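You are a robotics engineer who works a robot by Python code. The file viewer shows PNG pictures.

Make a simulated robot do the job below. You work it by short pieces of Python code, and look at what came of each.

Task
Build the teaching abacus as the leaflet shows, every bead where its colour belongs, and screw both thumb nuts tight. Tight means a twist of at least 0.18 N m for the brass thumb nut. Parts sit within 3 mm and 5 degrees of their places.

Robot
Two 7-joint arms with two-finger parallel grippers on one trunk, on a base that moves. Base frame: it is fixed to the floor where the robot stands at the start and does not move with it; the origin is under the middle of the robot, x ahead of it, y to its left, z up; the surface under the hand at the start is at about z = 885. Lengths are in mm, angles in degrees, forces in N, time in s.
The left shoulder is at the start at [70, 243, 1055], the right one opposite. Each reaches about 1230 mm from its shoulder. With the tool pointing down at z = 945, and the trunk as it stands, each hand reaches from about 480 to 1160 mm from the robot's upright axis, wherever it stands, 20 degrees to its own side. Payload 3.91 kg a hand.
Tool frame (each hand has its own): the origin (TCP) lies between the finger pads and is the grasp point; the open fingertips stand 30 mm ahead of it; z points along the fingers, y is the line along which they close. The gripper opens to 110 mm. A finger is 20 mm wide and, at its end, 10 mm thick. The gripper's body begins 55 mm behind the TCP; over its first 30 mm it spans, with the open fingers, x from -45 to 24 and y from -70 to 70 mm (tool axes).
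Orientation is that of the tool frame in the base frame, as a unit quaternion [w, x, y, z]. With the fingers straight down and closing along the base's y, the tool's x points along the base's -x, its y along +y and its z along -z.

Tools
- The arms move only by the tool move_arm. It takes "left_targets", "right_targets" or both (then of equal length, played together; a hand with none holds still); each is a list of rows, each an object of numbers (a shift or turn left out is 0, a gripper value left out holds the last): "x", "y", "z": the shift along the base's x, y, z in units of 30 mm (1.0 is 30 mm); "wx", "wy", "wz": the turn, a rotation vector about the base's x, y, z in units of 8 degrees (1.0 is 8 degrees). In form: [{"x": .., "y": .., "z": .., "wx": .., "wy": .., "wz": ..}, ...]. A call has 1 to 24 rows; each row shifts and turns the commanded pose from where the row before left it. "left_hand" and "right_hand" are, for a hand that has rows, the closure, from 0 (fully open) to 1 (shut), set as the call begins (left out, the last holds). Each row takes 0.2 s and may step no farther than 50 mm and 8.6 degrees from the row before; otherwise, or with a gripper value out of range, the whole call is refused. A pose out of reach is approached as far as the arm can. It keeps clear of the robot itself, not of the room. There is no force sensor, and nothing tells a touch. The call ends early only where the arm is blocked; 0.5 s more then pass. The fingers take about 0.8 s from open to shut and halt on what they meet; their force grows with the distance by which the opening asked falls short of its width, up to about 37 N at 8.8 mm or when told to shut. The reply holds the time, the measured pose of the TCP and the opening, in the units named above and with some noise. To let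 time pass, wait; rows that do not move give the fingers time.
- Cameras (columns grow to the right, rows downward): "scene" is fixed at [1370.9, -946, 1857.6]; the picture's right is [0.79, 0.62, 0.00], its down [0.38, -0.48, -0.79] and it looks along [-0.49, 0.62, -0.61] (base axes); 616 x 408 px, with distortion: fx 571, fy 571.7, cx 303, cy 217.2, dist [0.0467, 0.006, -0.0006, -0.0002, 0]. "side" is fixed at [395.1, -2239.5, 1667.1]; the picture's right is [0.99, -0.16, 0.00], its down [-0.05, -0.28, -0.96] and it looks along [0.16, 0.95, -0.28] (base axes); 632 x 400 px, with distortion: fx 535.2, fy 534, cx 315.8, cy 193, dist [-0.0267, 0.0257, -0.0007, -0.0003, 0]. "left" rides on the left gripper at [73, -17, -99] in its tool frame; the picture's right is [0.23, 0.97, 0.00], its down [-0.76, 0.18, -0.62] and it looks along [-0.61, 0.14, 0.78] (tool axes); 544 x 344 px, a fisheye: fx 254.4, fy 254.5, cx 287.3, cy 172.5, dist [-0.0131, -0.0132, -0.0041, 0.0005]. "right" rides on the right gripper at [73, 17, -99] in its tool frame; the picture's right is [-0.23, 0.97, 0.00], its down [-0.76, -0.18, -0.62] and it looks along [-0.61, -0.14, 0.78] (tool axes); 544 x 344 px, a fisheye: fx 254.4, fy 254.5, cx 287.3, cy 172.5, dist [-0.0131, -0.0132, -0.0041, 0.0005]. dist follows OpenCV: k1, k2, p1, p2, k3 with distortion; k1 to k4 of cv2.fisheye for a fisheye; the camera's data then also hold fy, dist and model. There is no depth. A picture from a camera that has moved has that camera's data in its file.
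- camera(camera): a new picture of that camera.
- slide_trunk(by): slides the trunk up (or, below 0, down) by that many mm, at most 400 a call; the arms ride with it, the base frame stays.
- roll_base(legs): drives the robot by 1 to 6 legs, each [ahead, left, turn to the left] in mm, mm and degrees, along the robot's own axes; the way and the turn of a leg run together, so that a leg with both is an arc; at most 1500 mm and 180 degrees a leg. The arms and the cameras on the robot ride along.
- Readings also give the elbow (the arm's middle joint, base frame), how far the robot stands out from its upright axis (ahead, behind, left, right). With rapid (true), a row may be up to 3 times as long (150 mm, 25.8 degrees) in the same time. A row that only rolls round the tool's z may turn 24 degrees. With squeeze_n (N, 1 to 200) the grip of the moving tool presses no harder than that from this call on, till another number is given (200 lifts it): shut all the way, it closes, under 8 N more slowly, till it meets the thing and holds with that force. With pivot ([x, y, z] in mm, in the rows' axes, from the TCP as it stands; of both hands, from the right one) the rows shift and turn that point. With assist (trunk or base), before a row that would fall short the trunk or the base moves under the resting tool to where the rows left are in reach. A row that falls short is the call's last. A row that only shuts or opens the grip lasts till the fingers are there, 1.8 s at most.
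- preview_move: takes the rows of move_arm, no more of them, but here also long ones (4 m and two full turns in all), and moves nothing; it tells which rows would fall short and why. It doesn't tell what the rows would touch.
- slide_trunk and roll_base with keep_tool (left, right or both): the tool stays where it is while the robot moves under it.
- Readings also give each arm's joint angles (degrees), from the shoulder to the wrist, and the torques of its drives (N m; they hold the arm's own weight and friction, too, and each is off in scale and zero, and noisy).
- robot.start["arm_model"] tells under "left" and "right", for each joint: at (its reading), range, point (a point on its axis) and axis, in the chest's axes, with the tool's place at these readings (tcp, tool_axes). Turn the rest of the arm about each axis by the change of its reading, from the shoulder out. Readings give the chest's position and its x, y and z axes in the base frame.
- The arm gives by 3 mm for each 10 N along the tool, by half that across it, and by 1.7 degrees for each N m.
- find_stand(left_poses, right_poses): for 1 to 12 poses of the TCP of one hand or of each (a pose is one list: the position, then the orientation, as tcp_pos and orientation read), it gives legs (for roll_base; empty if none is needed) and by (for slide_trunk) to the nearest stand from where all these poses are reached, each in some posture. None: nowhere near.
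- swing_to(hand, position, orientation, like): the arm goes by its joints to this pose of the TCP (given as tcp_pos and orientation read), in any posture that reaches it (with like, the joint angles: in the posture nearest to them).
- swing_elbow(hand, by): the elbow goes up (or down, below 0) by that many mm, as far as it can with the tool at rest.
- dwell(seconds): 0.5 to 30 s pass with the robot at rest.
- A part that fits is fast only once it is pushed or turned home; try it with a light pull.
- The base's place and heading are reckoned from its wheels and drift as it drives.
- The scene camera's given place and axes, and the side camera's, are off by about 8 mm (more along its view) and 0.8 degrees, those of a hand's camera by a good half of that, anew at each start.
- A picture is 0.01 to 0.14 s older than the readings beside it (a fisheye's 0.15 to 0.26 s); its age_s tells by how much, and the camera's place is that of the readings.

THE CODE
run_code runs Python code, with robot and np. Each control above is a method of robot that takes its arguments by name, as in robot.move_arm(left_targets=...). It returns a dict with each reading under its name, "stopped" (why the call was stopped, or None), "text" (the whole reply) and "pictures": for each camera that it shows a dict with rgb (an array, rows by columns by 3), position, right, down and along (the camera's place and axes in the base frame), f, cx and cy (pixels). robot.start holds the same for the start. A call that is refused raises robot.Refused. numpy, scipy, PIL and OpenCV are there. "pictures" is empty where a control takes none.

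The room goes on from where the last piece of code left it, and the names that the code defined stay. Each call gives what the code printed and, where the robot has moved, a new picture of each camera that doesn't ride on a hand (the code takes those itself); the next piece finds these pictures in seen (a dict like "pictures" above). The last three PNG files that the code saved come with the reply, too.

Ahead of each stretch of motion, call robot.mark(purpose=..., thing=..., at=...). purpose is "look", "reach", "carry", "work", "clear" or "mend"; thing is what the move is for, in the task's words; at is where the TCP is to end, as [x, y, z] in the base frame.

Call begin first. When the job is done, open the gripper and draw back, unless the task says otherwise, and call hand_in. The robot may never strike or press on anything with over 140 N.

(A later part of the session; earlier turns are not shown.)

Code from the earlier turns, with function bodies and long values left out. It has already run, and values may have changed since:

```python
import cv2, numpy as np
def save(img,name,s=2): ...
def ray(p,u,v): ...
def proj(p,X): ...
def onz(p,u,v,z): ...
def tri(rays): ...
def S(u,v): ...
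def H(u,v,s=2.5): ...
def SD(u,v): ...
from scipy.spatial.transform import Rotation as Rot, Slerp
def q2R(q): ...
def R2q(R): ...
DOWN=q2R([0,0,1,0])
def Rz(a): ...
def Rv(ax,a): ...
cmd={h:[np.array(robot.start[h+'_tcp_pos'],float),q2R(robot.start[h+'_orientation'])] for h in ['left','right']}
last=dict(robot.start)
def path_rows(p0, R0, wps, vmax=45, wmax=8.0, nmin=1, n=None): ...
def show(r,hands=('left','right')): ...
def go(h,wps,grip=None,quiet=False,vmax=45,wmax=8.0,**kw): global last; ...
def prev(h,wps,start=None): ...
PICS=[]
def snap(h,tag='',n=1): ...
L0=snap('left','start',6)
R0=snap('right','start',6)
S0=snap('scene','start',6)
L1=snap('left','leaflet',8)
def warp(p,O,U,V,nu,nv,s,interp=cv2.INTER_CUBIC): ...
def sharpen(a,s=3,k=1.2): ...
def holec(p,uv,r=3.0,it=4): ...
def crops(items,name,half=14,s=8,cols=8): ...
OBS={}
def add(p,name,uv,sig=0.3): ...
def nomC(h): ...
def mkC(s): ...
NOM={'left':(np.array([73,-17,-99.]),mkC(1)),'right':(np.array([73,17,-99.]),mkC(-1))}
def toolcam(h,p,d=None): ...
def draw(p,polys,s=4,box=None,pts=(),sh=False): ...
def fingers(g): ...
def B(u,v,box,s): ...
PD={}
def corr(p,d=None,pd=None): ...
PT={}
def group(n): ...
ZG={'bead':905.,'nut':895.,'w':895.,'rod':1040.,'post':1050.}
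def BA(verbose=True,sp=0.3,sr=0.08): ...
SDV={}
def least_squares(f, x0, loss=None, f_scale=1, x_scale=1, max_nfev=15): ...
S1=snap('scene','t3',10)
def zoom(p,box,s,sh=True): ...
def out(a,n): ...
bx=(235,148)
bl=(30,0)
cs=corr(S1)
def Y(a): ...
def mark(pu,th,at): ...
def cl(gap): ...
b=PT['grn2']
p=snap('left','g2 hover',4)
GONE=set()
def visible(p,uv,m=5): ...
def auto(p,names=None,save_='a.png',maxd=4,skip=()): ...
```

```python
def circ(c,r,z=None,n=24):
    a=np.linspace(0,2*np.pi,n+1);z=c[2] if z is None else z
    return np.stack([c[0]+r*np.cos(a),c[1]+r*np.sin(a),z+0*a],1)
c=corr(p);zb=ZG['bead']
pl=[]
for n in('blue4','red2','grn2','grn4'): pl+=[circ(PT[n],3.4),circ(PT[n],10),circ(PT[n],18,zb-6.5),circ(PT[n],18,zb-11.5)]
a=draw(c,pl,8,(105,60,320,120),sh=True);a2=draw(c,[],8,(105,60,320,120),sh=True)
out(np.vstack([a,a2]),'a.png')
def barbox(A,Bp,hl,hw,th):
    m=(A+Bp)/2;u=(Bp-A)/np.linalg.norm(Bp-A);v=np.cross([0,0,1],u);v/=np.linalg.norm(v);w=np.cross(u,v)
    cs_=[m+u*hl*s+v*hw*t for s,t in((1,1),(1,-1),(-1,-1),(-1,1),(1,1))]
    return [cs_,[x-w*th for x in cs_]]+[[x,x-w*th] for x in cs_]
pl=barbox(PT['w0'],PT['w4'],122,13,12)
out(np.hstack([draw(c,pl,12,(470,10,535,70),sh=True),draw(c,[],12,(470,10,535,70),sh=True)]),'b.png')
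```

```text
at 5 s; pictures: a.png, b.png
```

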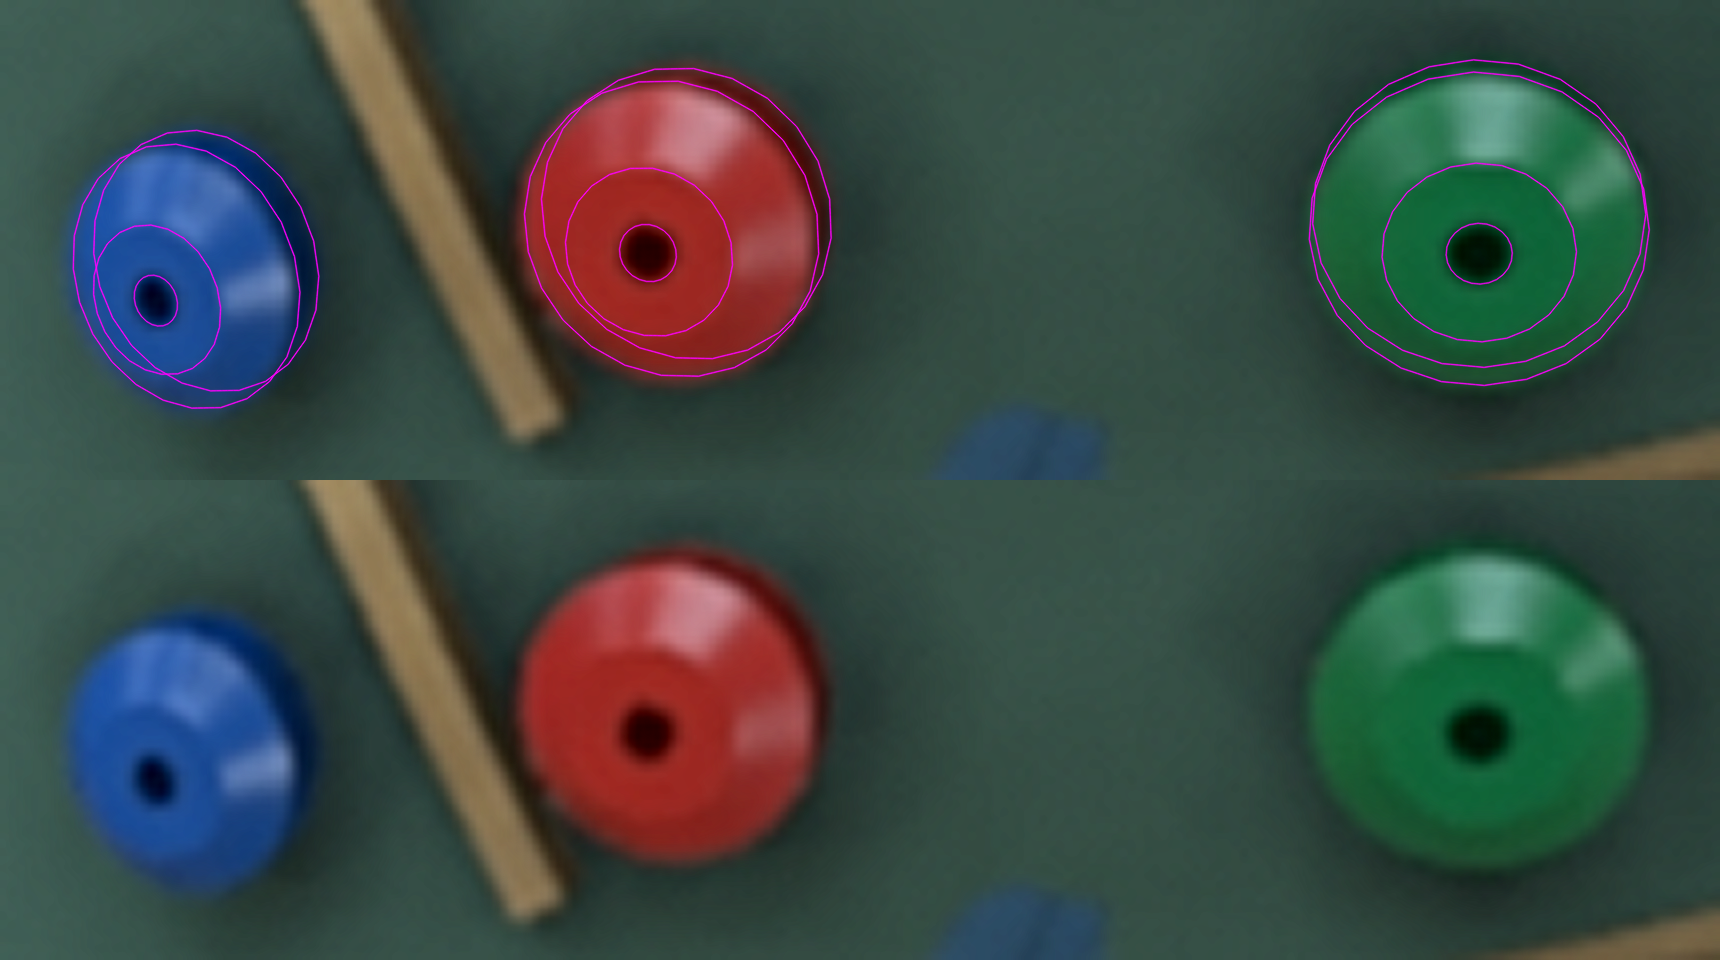

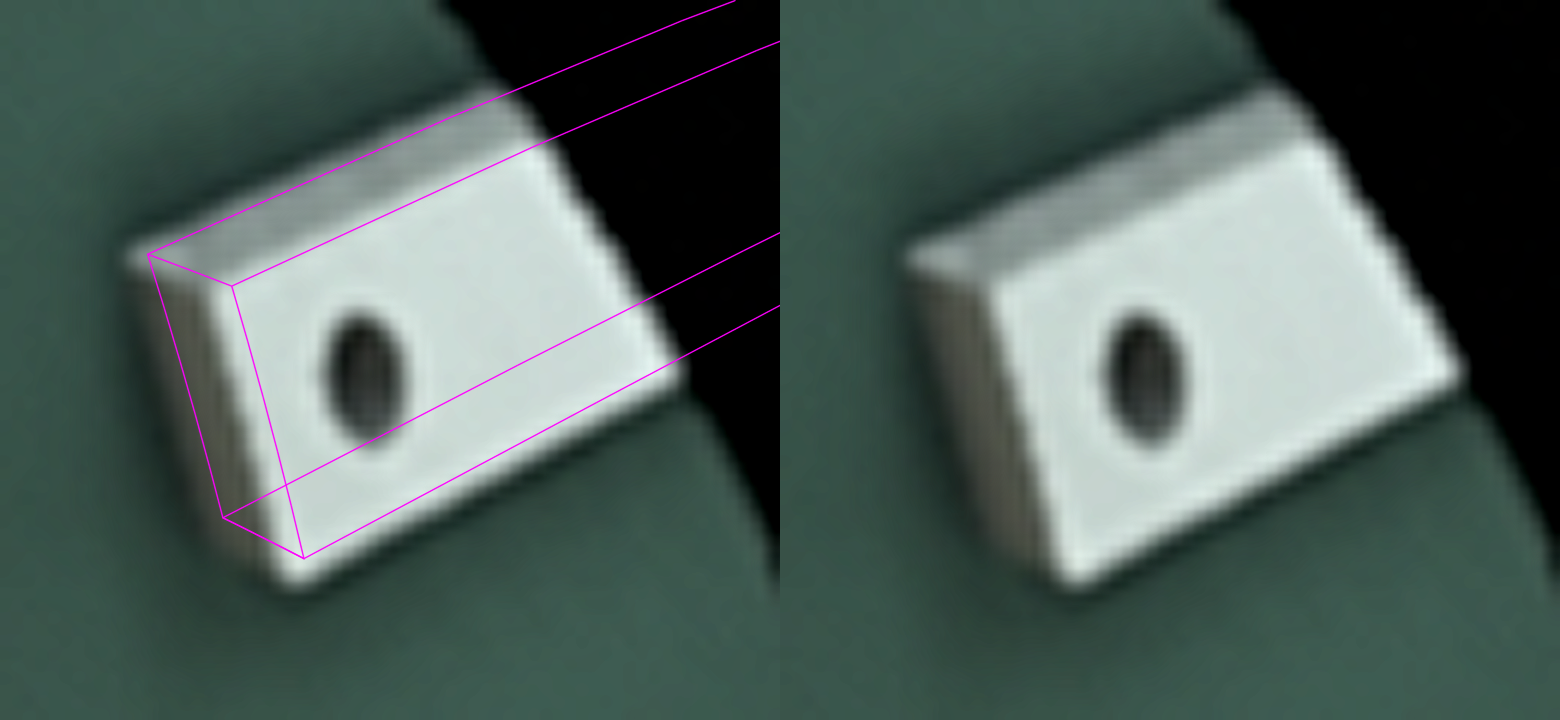

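```python
def tool_of(p):
    h=p['cam'];C=np.stack([p['right'],p['down'],p['along']],1);R=Rot.from_matrix(C@NOM[h][1].T)
    return p['position']-R.apply(NOM[h][0]),R
def rep(p):
    t,R=tool_of(p);print('cam-tool',t.round(1),'vs cmd',(t-p['cmd'][0]).round(1),(R*p['cmd'][1].inv()).as_rotvec(degrees=True).round(2))
for q in(L0,R0,L1,p): rep(q)
b=PT['grn2']
go('left',[([b[0],b[1],940],None),([b[0],b[1],922],None,18)])
robot.dwell(seconds=0.5)
p=snap('left','g2 down',4);rep(p);out(draw(corr(p),[],3,pts=list(PT.values())),'b.png')
auto(p,['grn2','blue3','red2','blue4']);BA();print(PT['grn2'])
```

```text
cam-tool [ 601.1  222.6 1168.5] vs cmd [ 1.2 -0.5  0.2] [ 0.21 -0.09 -0.08]
cam-tool [ 770.1 -373.2 1223.2] vs cmd [-0.1  0.4 -0.7] [ 0. -0. -0.]
cam-tool [ 842.6   68.7 1149.8] vs cmd [ 0.5 -0.1  0.9] [ 0.17 -0.21  0.14]
cam-tool [ 858.1  -53.6 1008.7] vs cmd [-0.9  0.5 -1.3] [-0.15 -0.22  0.09]
left tcp [857.1 -52.5 925.5] err [-0.2  0.7  3.5] rot err [-0.03 -0.23  0.05] gap 56.2 q [  95.5   18.8  -90.4   82.5  -85.6   91.5 -131.1]
t 6.3 stopped None
cam-tool [856.3 -54.7 925. ] vs cmd [-1.  -1.5  3. ] [-0.05 -0.16  0.1 ]
miss red2
left [ 0.26 -0.46  1.05  0.01 -0.28  0.04] sd [0.36 0.45 0.58 0.16 0.1  0.1 ]
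right [-2.04  2.63  4.83  0.08  0.47  0.23] sd [0.47 0.48 0.56 0.17 0.14 0.11]
scene [-3.7   4.92 11.26  0.07 -0.78 -0.2 ] sd [3.73 3.37 3.24 0.13 0.15 0.16]
side [-0. -0.  0.  0.  0.  0.] sd [ 6.   6.  12.   0.6  0.6  0.6]
{'bead': (np.float64(908.7), np.float64(0.8)), 'nut': (np.float64(902.1), np.float64(0.9)), 'w': (np.float64(902.0), np.float64(0.8)), 'rod': (np.float64(1047.1), np.float64(1.4)), 'post': (np.float64(1063.3), np.float64(1.7))}
rms {2: 0.09, 0: 0.46, 1: 0.07, 5: 1.92, 6: 0.08, 7: 0.11}
  big 0 rodY [-1.6  1.9]
  big 5 rodG [-0.2 -1.7]
  big 5 rodY [-1.4 -4.9]
[857.03874575 -54.19577611 908.69127616]
at 7 s; pictures: scene, side, b.png, a.png
```

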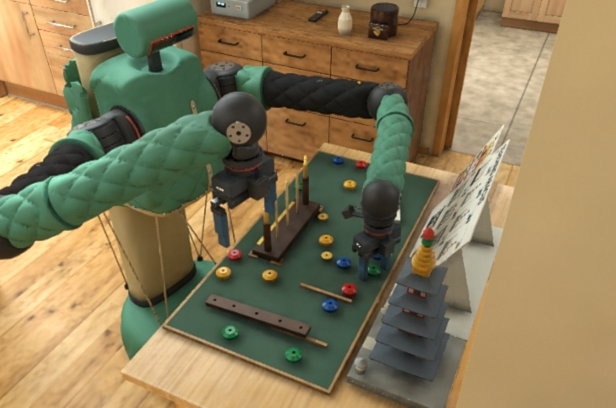

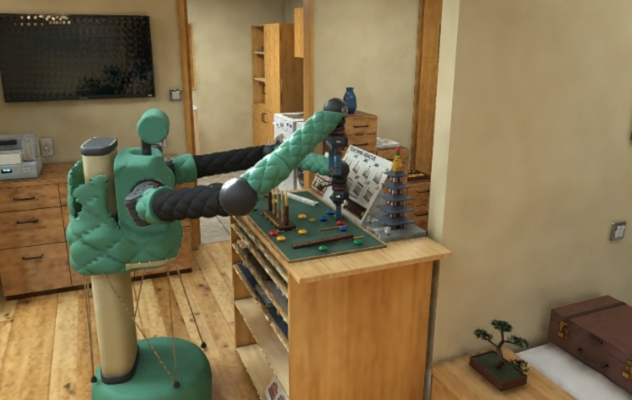

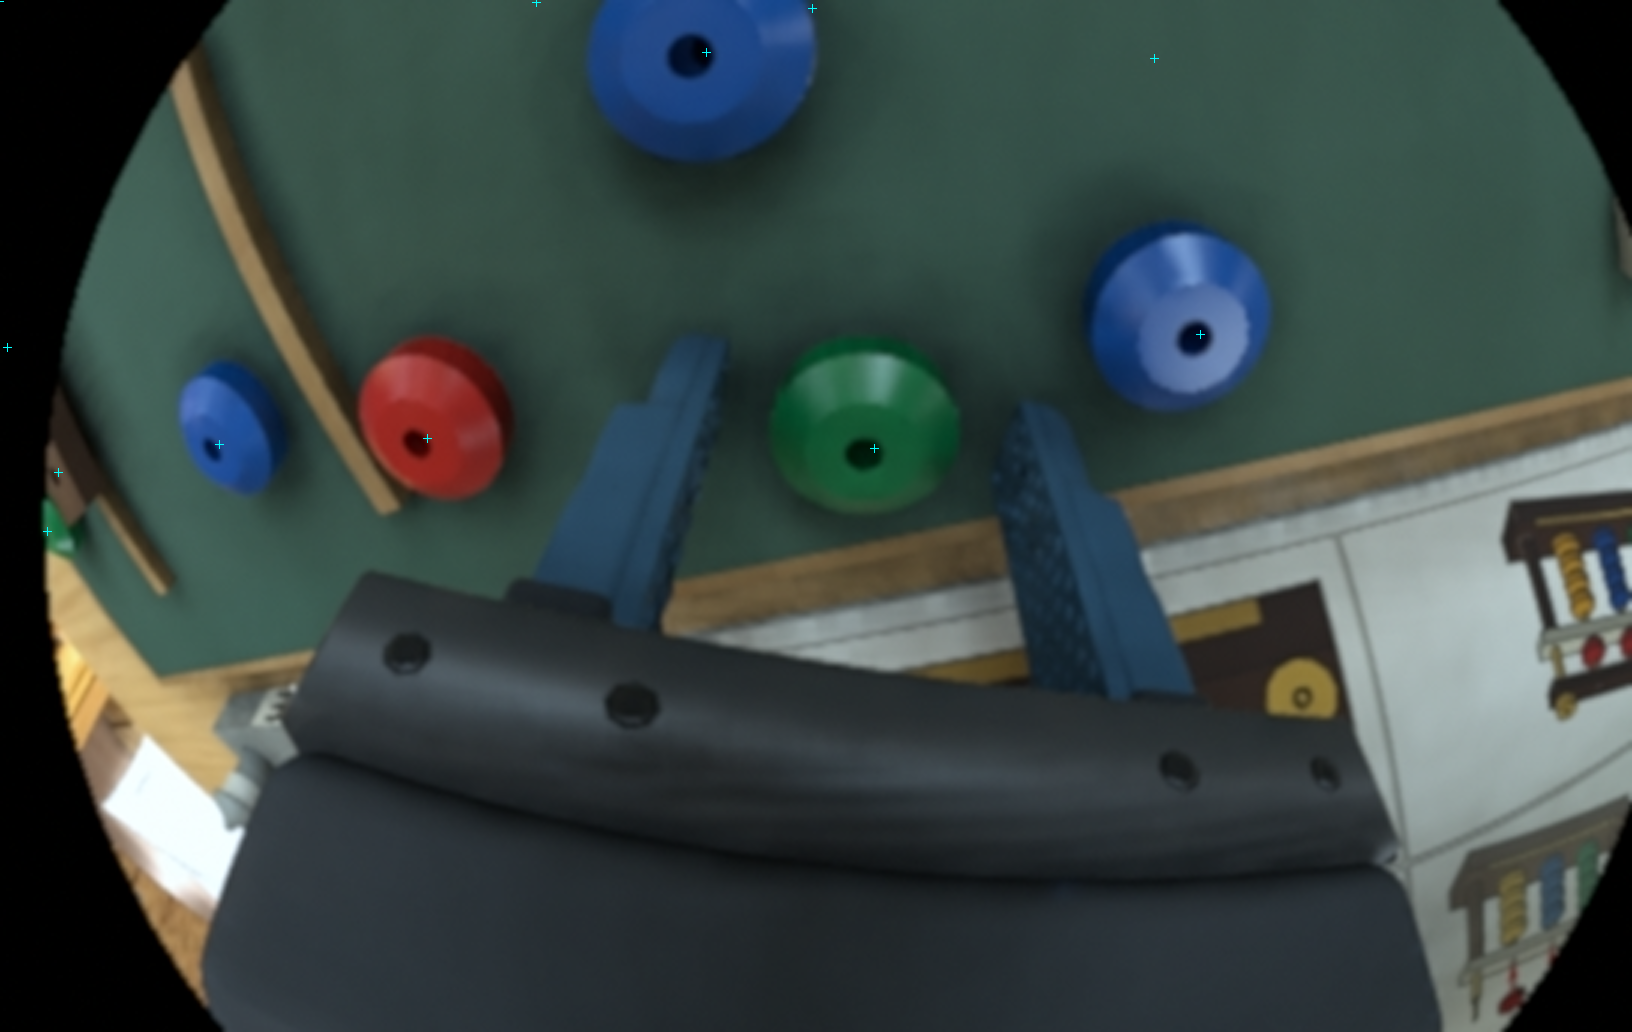

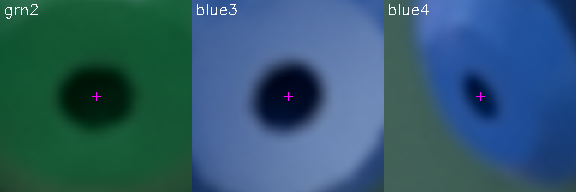

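```python
print(last['text'])
for i in range(4):
    r=robot.dwell(seconds=0.5);q=robot.camera(camera='left')['pictures']['left'];q['cam']='left'
    print(r['t'],r['left_tcp_pos'],r['left_orientation'],tool_of(q)[0].round(1),r['left_joint torques'],r['chest position'],r['right_tcp_pos'],r['left_joint angles'])
```

```text
t: 6.3
left_tcp_pos: [857.1, -52.5, 925.5]
left_orientation: [0.002, 0.13, 0.991, 0.0]
left_finger_gap: 56.2
left_joint angles: [95.5, 18.8, -90.4, 82.5, -85.6, 91.5, -131.1]
left_joint torques: [30.86, -0.13, 6.56, -1.59, 0.54, -1.17, -0.22]
left_elbow: [591.8, 382.0, 1104.0]
right_tcp_pos: [769.4, -373.0, 1224.3]
right_orientation: [0.0, 0.0, 1.0, 0.001]
right_finger_gap: 109.9
right_joint angles: [112.3, 51.9, -81.2, 89.9, -75.4, 115.6, -137.6]
right_joint torques: [38.13, -15.15, 18.0, -4.69, 0.22, 0.03, 0.3]
right_elbow: [403.9, -645.9, 1196.5]
left joints allow a turn about the tool's z of: [40.0, -300.0]
trunk travel left (down, up): [-500.0, 440.0]
robot x, y, heading: [-0.7, 1.3, 0.0]
stands out: [912.0, 270.0, 459.0, 737.0]
chest position: [10.2, -2.0, 1053.5]
chest axes: [[0.9999, 0.0, -0.01], [0.0, 1.0, 0.0027], [0.01, -0.0027, 0.9999]]
7.3 [857.2, -52.5, 925.5] [0.001, 0.131, 0.991, -0.001] [856.3 -54.7 925. ] [31.4, -0.8, 6.88, -2.89, 0.29, -1.67, -0.24] [10.1, -1.8, 1053.3] [769.4, -375.0, 1224.2] [95.5, 18.7, -90.4, 82.4, -85.5, 91.6, -131.2]
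7.8 [857.2, -52.5, 925.5] [0.001, 0.131, 0.991, -0.001] [856.3 -54.7 925. ] [30.01, 0.8, 7.29, -1.22, 0.28, -1.67, -0.27] [10.1, -1.8, 1053.3] [769.4, -375.0, 1224.2] [95.5, 18.7, -90.4, 82.4, -85.4, 91.6, -131.2]
8.3 [857.2, -52.6, 925.5] [0.001, 0.131, 0.991, -0.001] [856.3 -54.7 925. ] [31.34, 0.1, 6.88, -1.97, 0.35, -1.62, -0.15] [10.1, -1.8, 1053.3] [769.4, -375.0, 1224.2] [95.5, 18.7, -90.4, 82.4, -85.4, 91.6, -131.2]
8.8 [857.2, -52.6, 925.5] [0.001, 0.131, 0.991, -0.001] [856.3 -54.7 925. ] [30.62, -0.5, 7.1, -1.89, 0.23, -1.52, -0.39] [10.1, -1.8, 1053.3] [769.4, -375.0, 1224.2] [95.5, 18.7, -90.4, 82.4, -85.4, 91.6, -131.2]
at 9 s; pictures: scene, side
```

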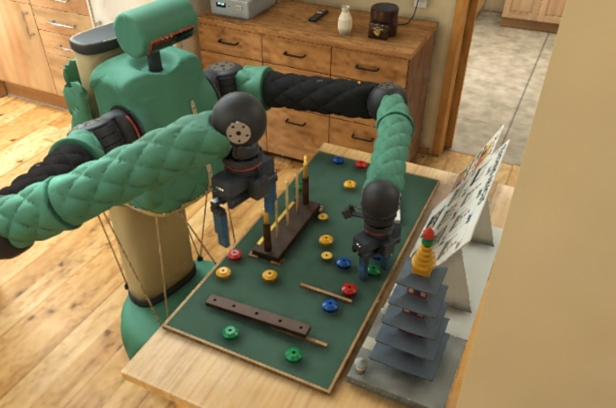

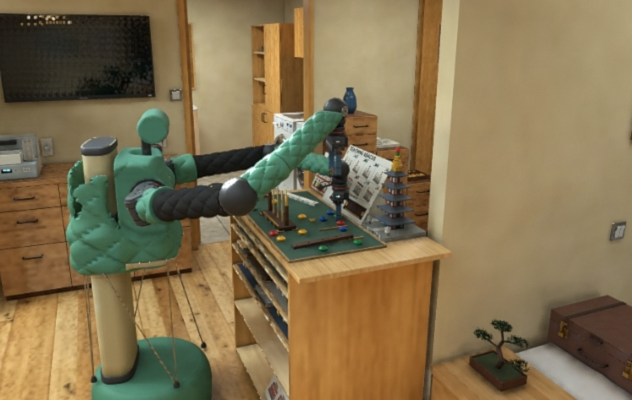

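```python
def gridz(p,c,half=12,s=16):
    b=(int(c[0])-half,int(c[1])-half,int(c[0])+half,int(c[1])+half);return zoom(p,b,s),b
ims=[];bs=[]
for q,c in((PICS[7],(53,226)),(PICS[6],(79,184)),(R0,(303,143)),(S0,(329,391))):
    a,b_=gridz(q,c);ims.append(a);bs.append(b_)
print(bs);out(np.hstack(ims),'a.png')
ims=[];bs2=[]
for q,c in((PICS[7],(130,167)),(PICS[6],(171,111)),(R0,(407,82)),(S0,(350,300))):
    a,b_=gridz(q,c);ims.append(a);bs2.append(b_)
print(bs2);out(np.hstack(ims),'b.png')
out(zoom(PICS[7],(190,90,390,200),8),'c.png')
```

```text
[(41, 214, 65, 238), (67, 172, 91, 196), (291, 131, 315, 155), (317, 379, 341, 403)]
[(118, 155, 142, 179), (159, 99, 183, 123), (395, 70, 419, 94), (338, 288, 362, 312)]
at 9 s; pictures: a.png, b.png, c.png
```

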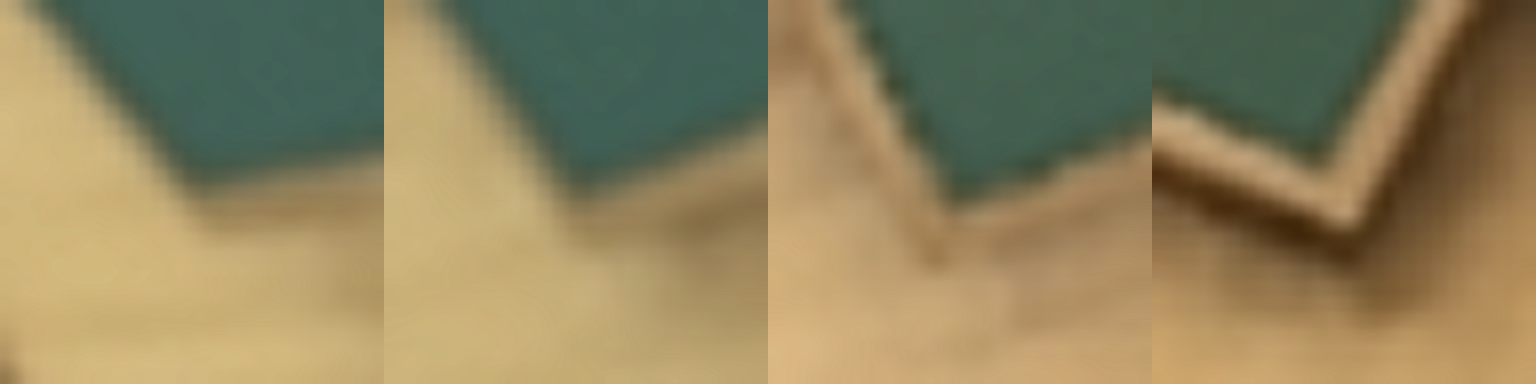

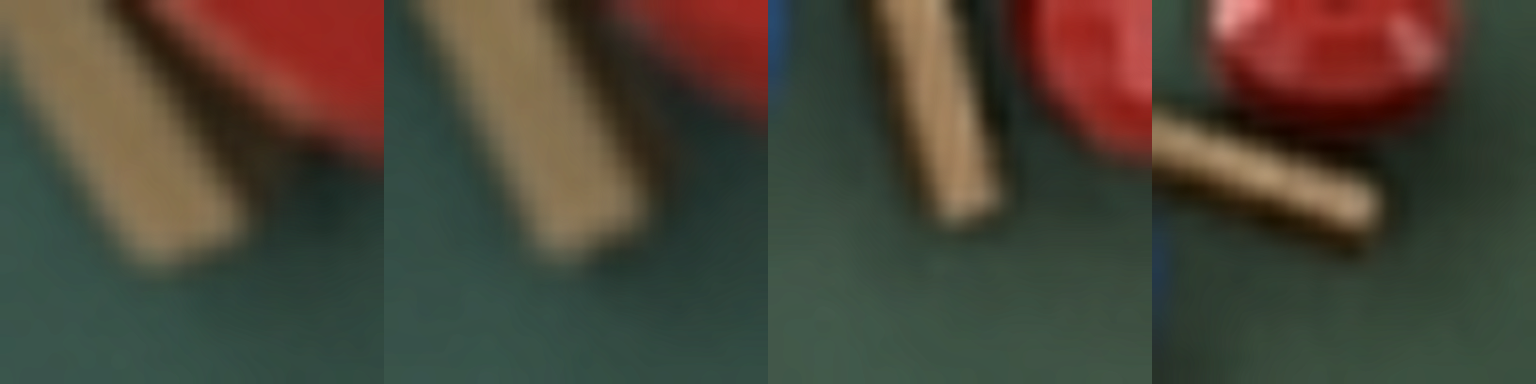

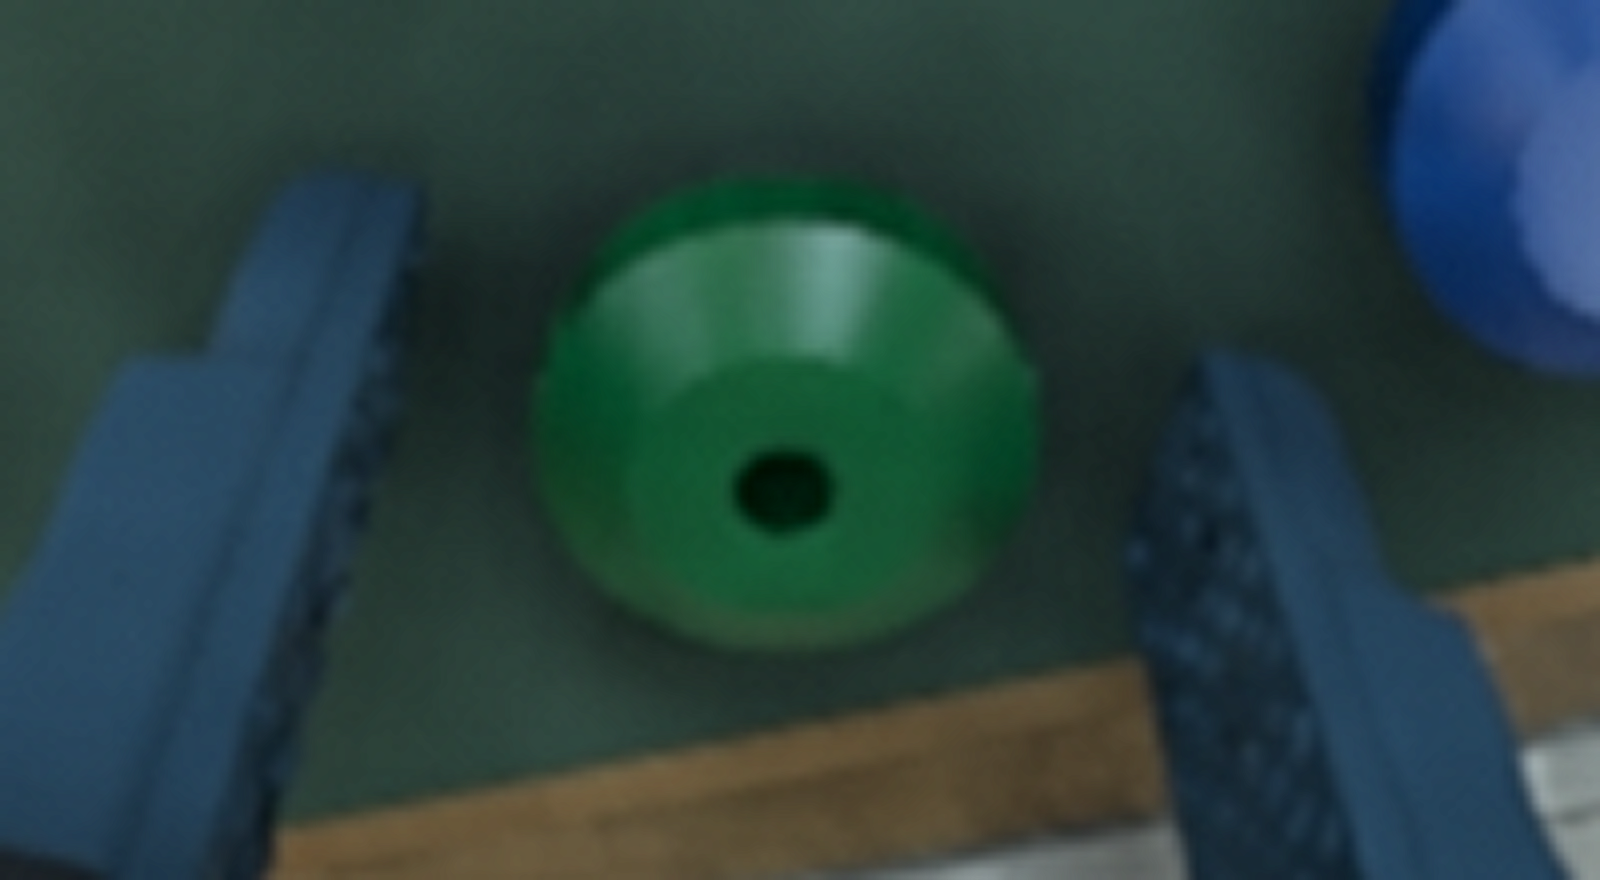

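```python
qs=(PICS[7],PICS[6],R0,S0)
for bb,uvs in((bs,[(195,192),(575-384,200),(955-768,207),(1322-1152,180)]),(bs2,[(195,255),(600-384,243),(972-768,217),(1375-1152,208)])):
    print(tri([ray(corr(q),*B(*uv,b_,16)) for q,uv,b_ in zip(qs,uvs,bb)]))
c=corr(PICS[7]);zb=ZG['bead'];n='grn2'
pl=[circ(PT[n],3.4),circ(PT[n],10.5),circ(PT[n],18,zb-6),circ(PT[n],18,zb-12),circ(PT[n],10.5,zb-18)]
t,R=tool_of(PICS[7]);pl+=[t+R.apply(np.array(f)) for f in fingers(56.2)]
out(draw(c,pl,8,(190,90,390,200),sh=True),'c.png');print(PD[7])
```

```text
(array([ 970.35963166, -386.58006679,  889.97073894]), [0.7722331995763294, 0.5228951281063016, 0.5590455238982485, 0.5485773836372523])
(array([ 874.42881352, -167.94117944,  898.69620239]), [0.29006117053217834, 0.31473738793995387, 0.15825577098045365, 0.06386295525399362])
[-0.07278417  0.48983792 -0.38966139  0.12229504  0.04142903  0.03614954]
at 9 s; pictures: c.png
```

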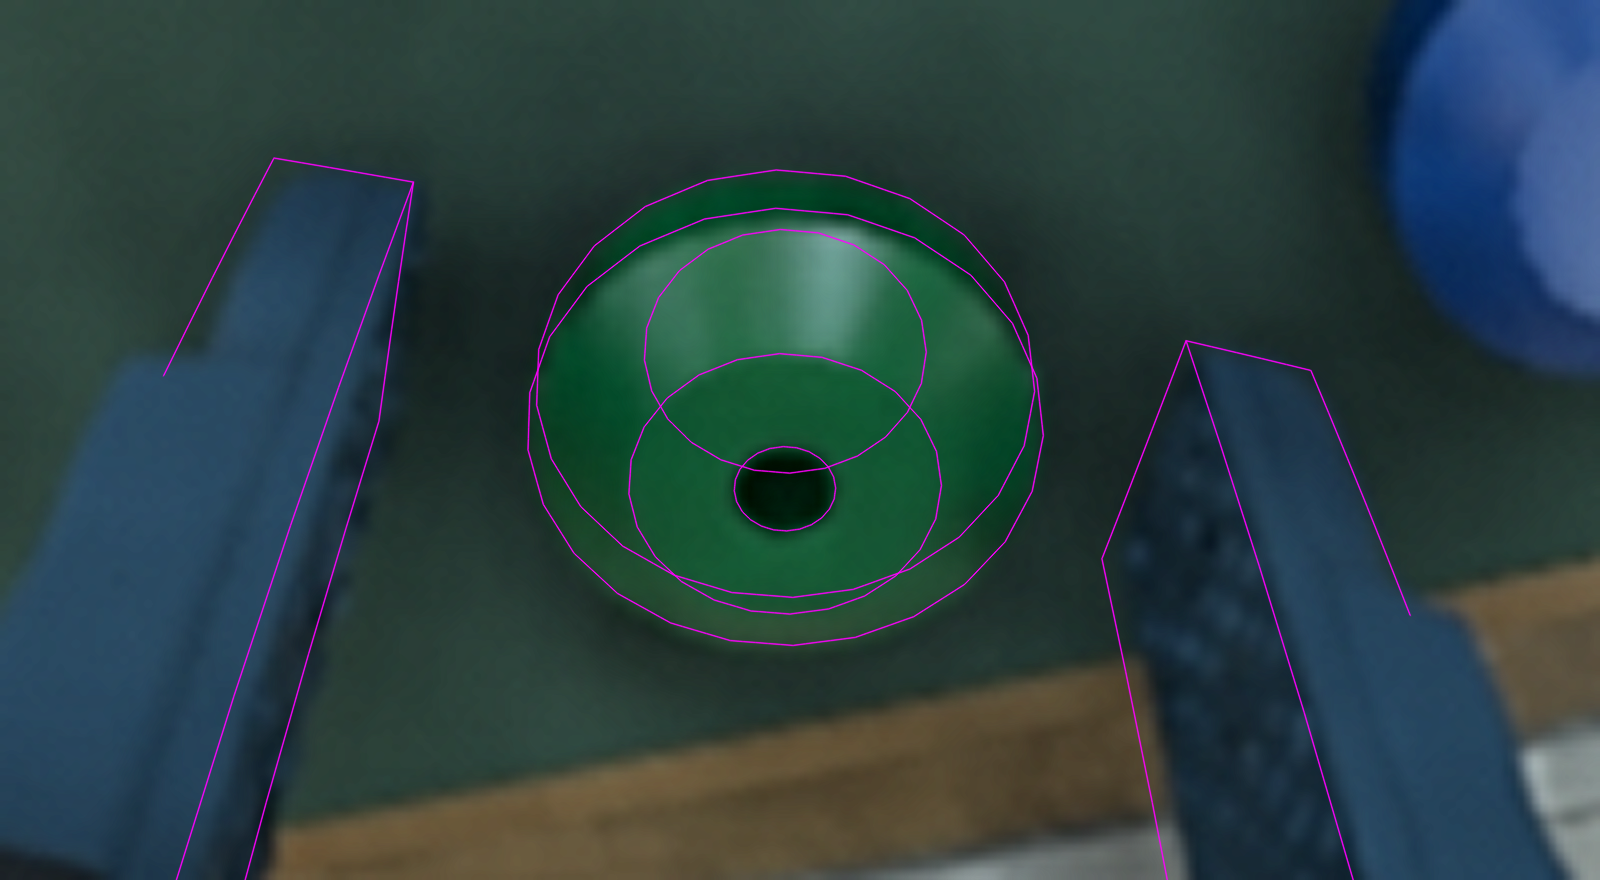

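```python
Z0=[dict(x=0,y=0,z=0)]
def grip(h,gap=None,sq=None):
    global last
    a={h+'_targets':Z0,h+'_hand':1.0 if gap is None else cl(gap)}
    if sq: a['squeeze_n']=sq
    last=robot.move_arm(**a);show(last,[h]);return last
grip('left',None,15)
pa=snap('left','g2 closed',4);rep(pa);print(last['left_joint torques'])
mark('carry','green bead',[578,0,1020])
b=cmd['left'][0]
go('left',[([b[0]-5,b[1],965],None),([760,-30,1095],None),([660,-12,1125],None)])
print(last['left_joint torques'])
robot.dwell(seconds=0.5)
p=snap('left','g2 carry',4);rep(p)
out(zoom(pa,(190,90,390,200),6),'a.png');out(draw(corr(p),[],3,pts=list(PT.values())),'b.png')
```

```text
left tcp [857.4 -52.9 925.5] err [0.1 0.3 3.5] rot err [-0.13 -0.1  -0.06] gap 33.7 q [  95.5   18.7  -90.4   82.4  -85.5   91.6 -131.2]
t 10.6 stopped None
cam-tool [856.5 -55.1 925. ] vs cmd [-0.8 -1.9  3. ] [-0.05 -0.15  0.08]
[30.17, 0.28, 7.0, -1.99, 0.51, -0.98, -0.36]
left tcp [ 659.   -10.9 1125.2] err [-1.   1.1  0.2] rot err [-0.01 -0.11 -0.06] gap 33.4 q [ 107.6   28.2  -81.1  106.1  -70.4  101.6 -113.9]
t 12.7 stopped None
[27.84, -1.23, 7.7, -5.0, 0.41, -1.21, -0.16]
cam-tool [ 659.4  -12.3 1125.1] vs cmd [-0.6 -0.3  0.1] [ 0.01 -0.02  0.11]
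at 13 s; pictures: scene, side, a.png, b.png
```

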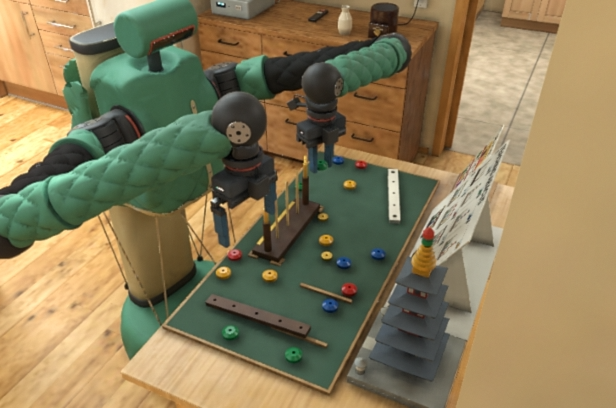

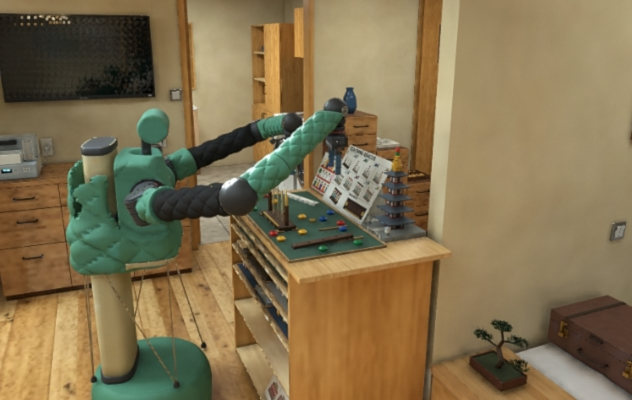

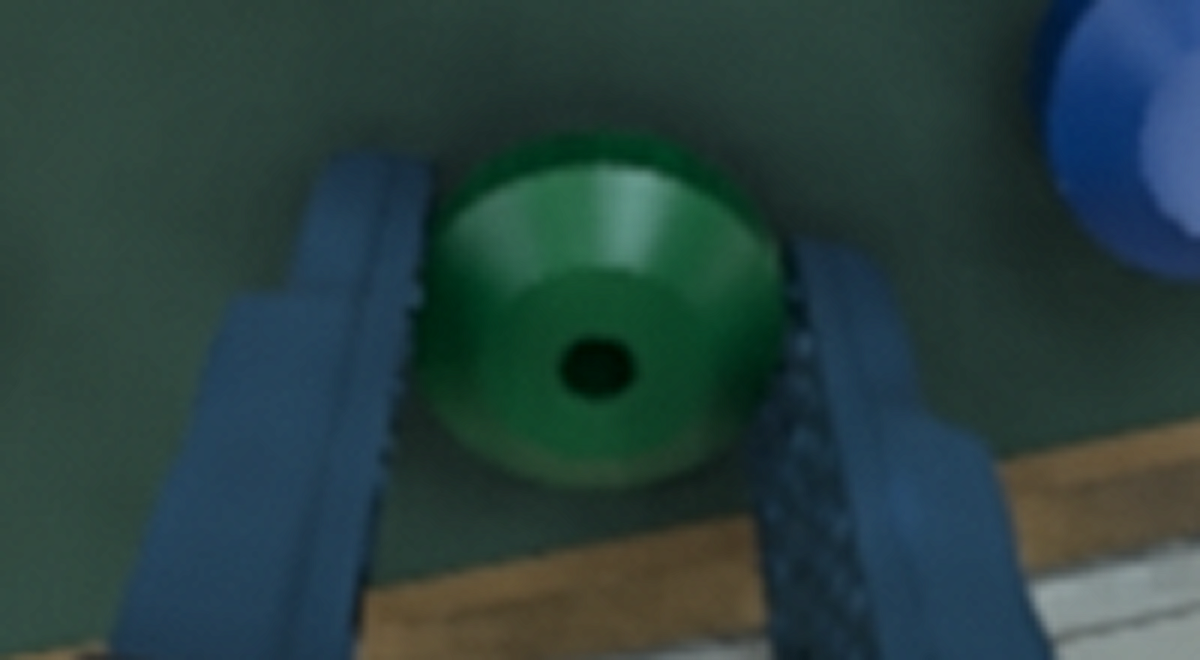

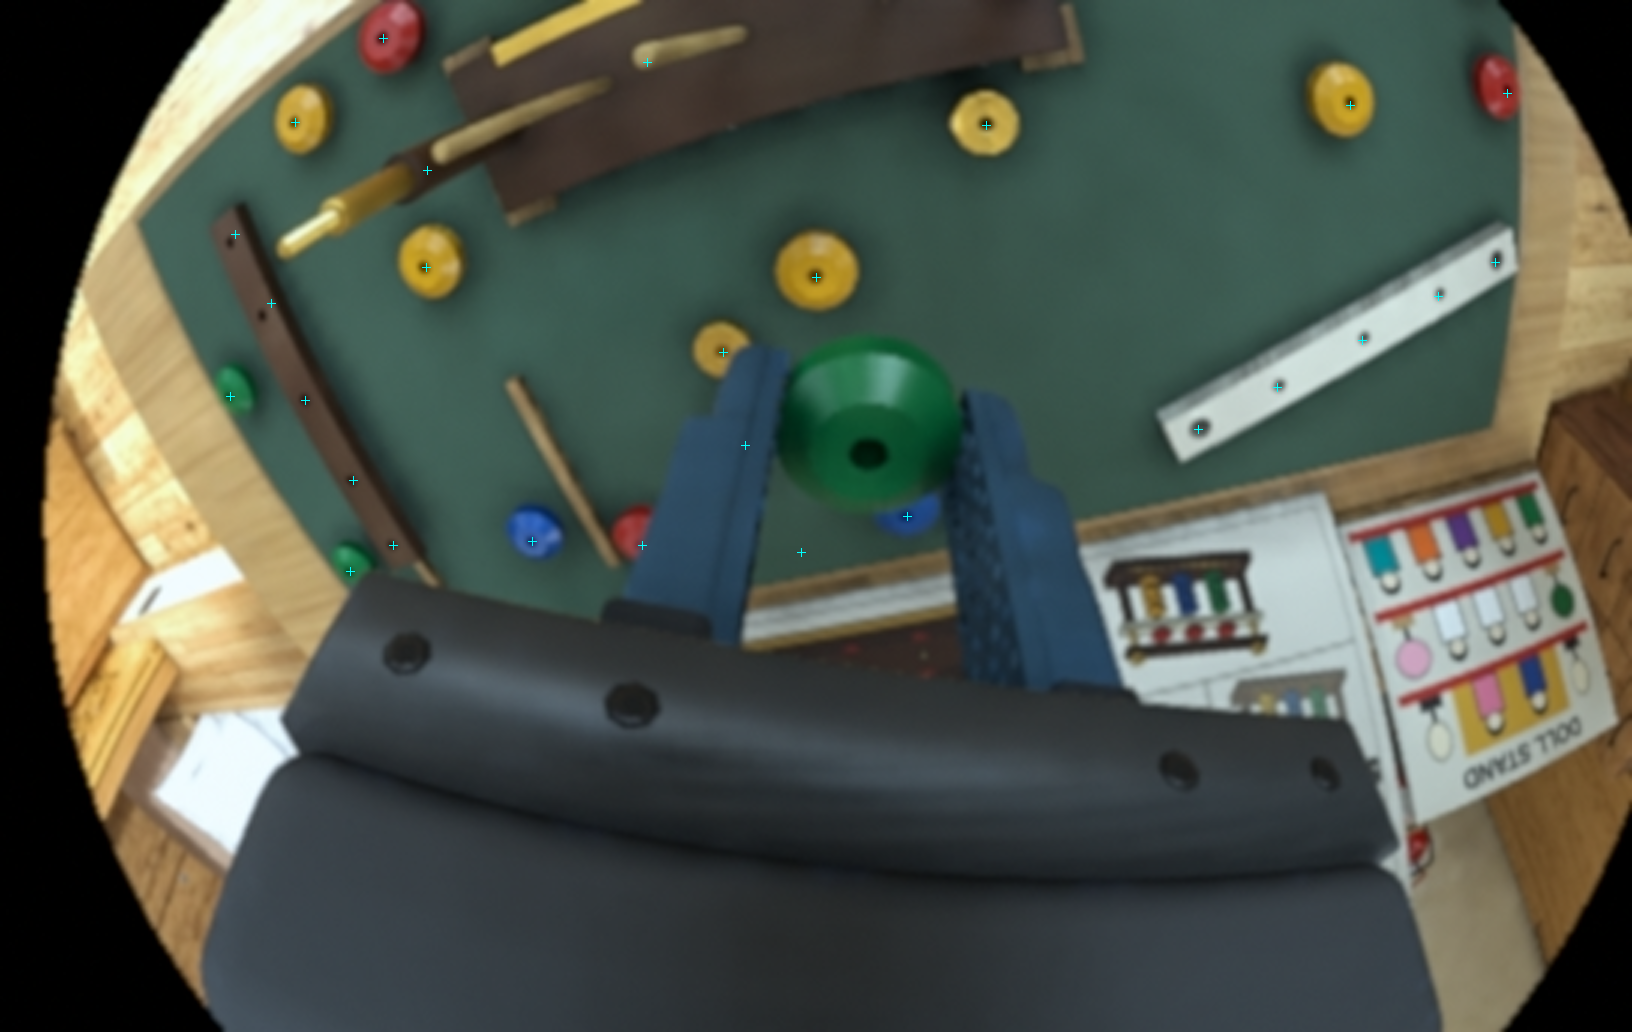

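```python
GONE.add('grn2')
def fuse(p,tp,tq=None):
    t,R=tool_of(p);h=p['cam']
    if tq is not None: R=Rot.from_rotvec((q2R(tq)*R.inv()).as_rotvec()*0.5)*R
    t=(t+np.array(tp))/2;C=R.as_matrix()@NOM[h][1]
    p.update(position=t+R.apply(NOM[h][0]),right=C[:,0],down=C[:,1],along=C[:,2])
fuse(L0,robot.start['left_tcp_pos'],robot.start['left_orientation']);fuse(R0,robot.start['right_tcp_pos'],robot.start['right_orientation'])
fuse(PICS[6],[858.3,-52.8,1010.5]);fuse(PICS[7],[857.2,-52.5,925.5]);fuse(PICS[8],[857.4,-52.9,925.5]);fuse(p,last['left_tcp_pos'],last['left_orientation'])
auto(p,skip=('blue2','blue3','red2','grn4','b0','b1'),save_=None)
for n,uv in(('b0',(230,242)),('b1',(261,315))): add(p,n,holec(p,H(*uv,3),1.8),0.3)
def look(h,tag='',n=4,wait=0.5):
    global last
    if wait: last=robot.dwell(seconds=wait)
    p=snap(h,tag,n);fuse(p,last[h+'_tcp_pos'],last[h+'_orientation']);p['gap']=last[h+'_finger_gap'];rep(p);return p
p9=p
go('left',[([578.5,-1,1122],None)])
p=look('left','G hover');out(draw(corr(p),[],3,pts=list(PT.values())),'b.png')
out(zoom(p,(100,0,460,180),4.4),'a.png');out(zoom(p9,(80,0,270,100),8),'c.png')
```

```text
left tcp [ 578.6    1.4 1124.2] err [0.1 2.4 2.2] rot err [-0.01 -0.11 -0.06] gap 33.4 q [ 108.5   31.1  -79.2  116.6  -66.8  100.4 -105.8]
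t 14.7 stopped None
cam-tool [ 577.7    0.7 1124.1] vs cmd [-0.8  1.7  2.1] [ 0.01 -0.02  0.01]
at 15 s; pictures: scene, side, b.png, a.png, c.png
```

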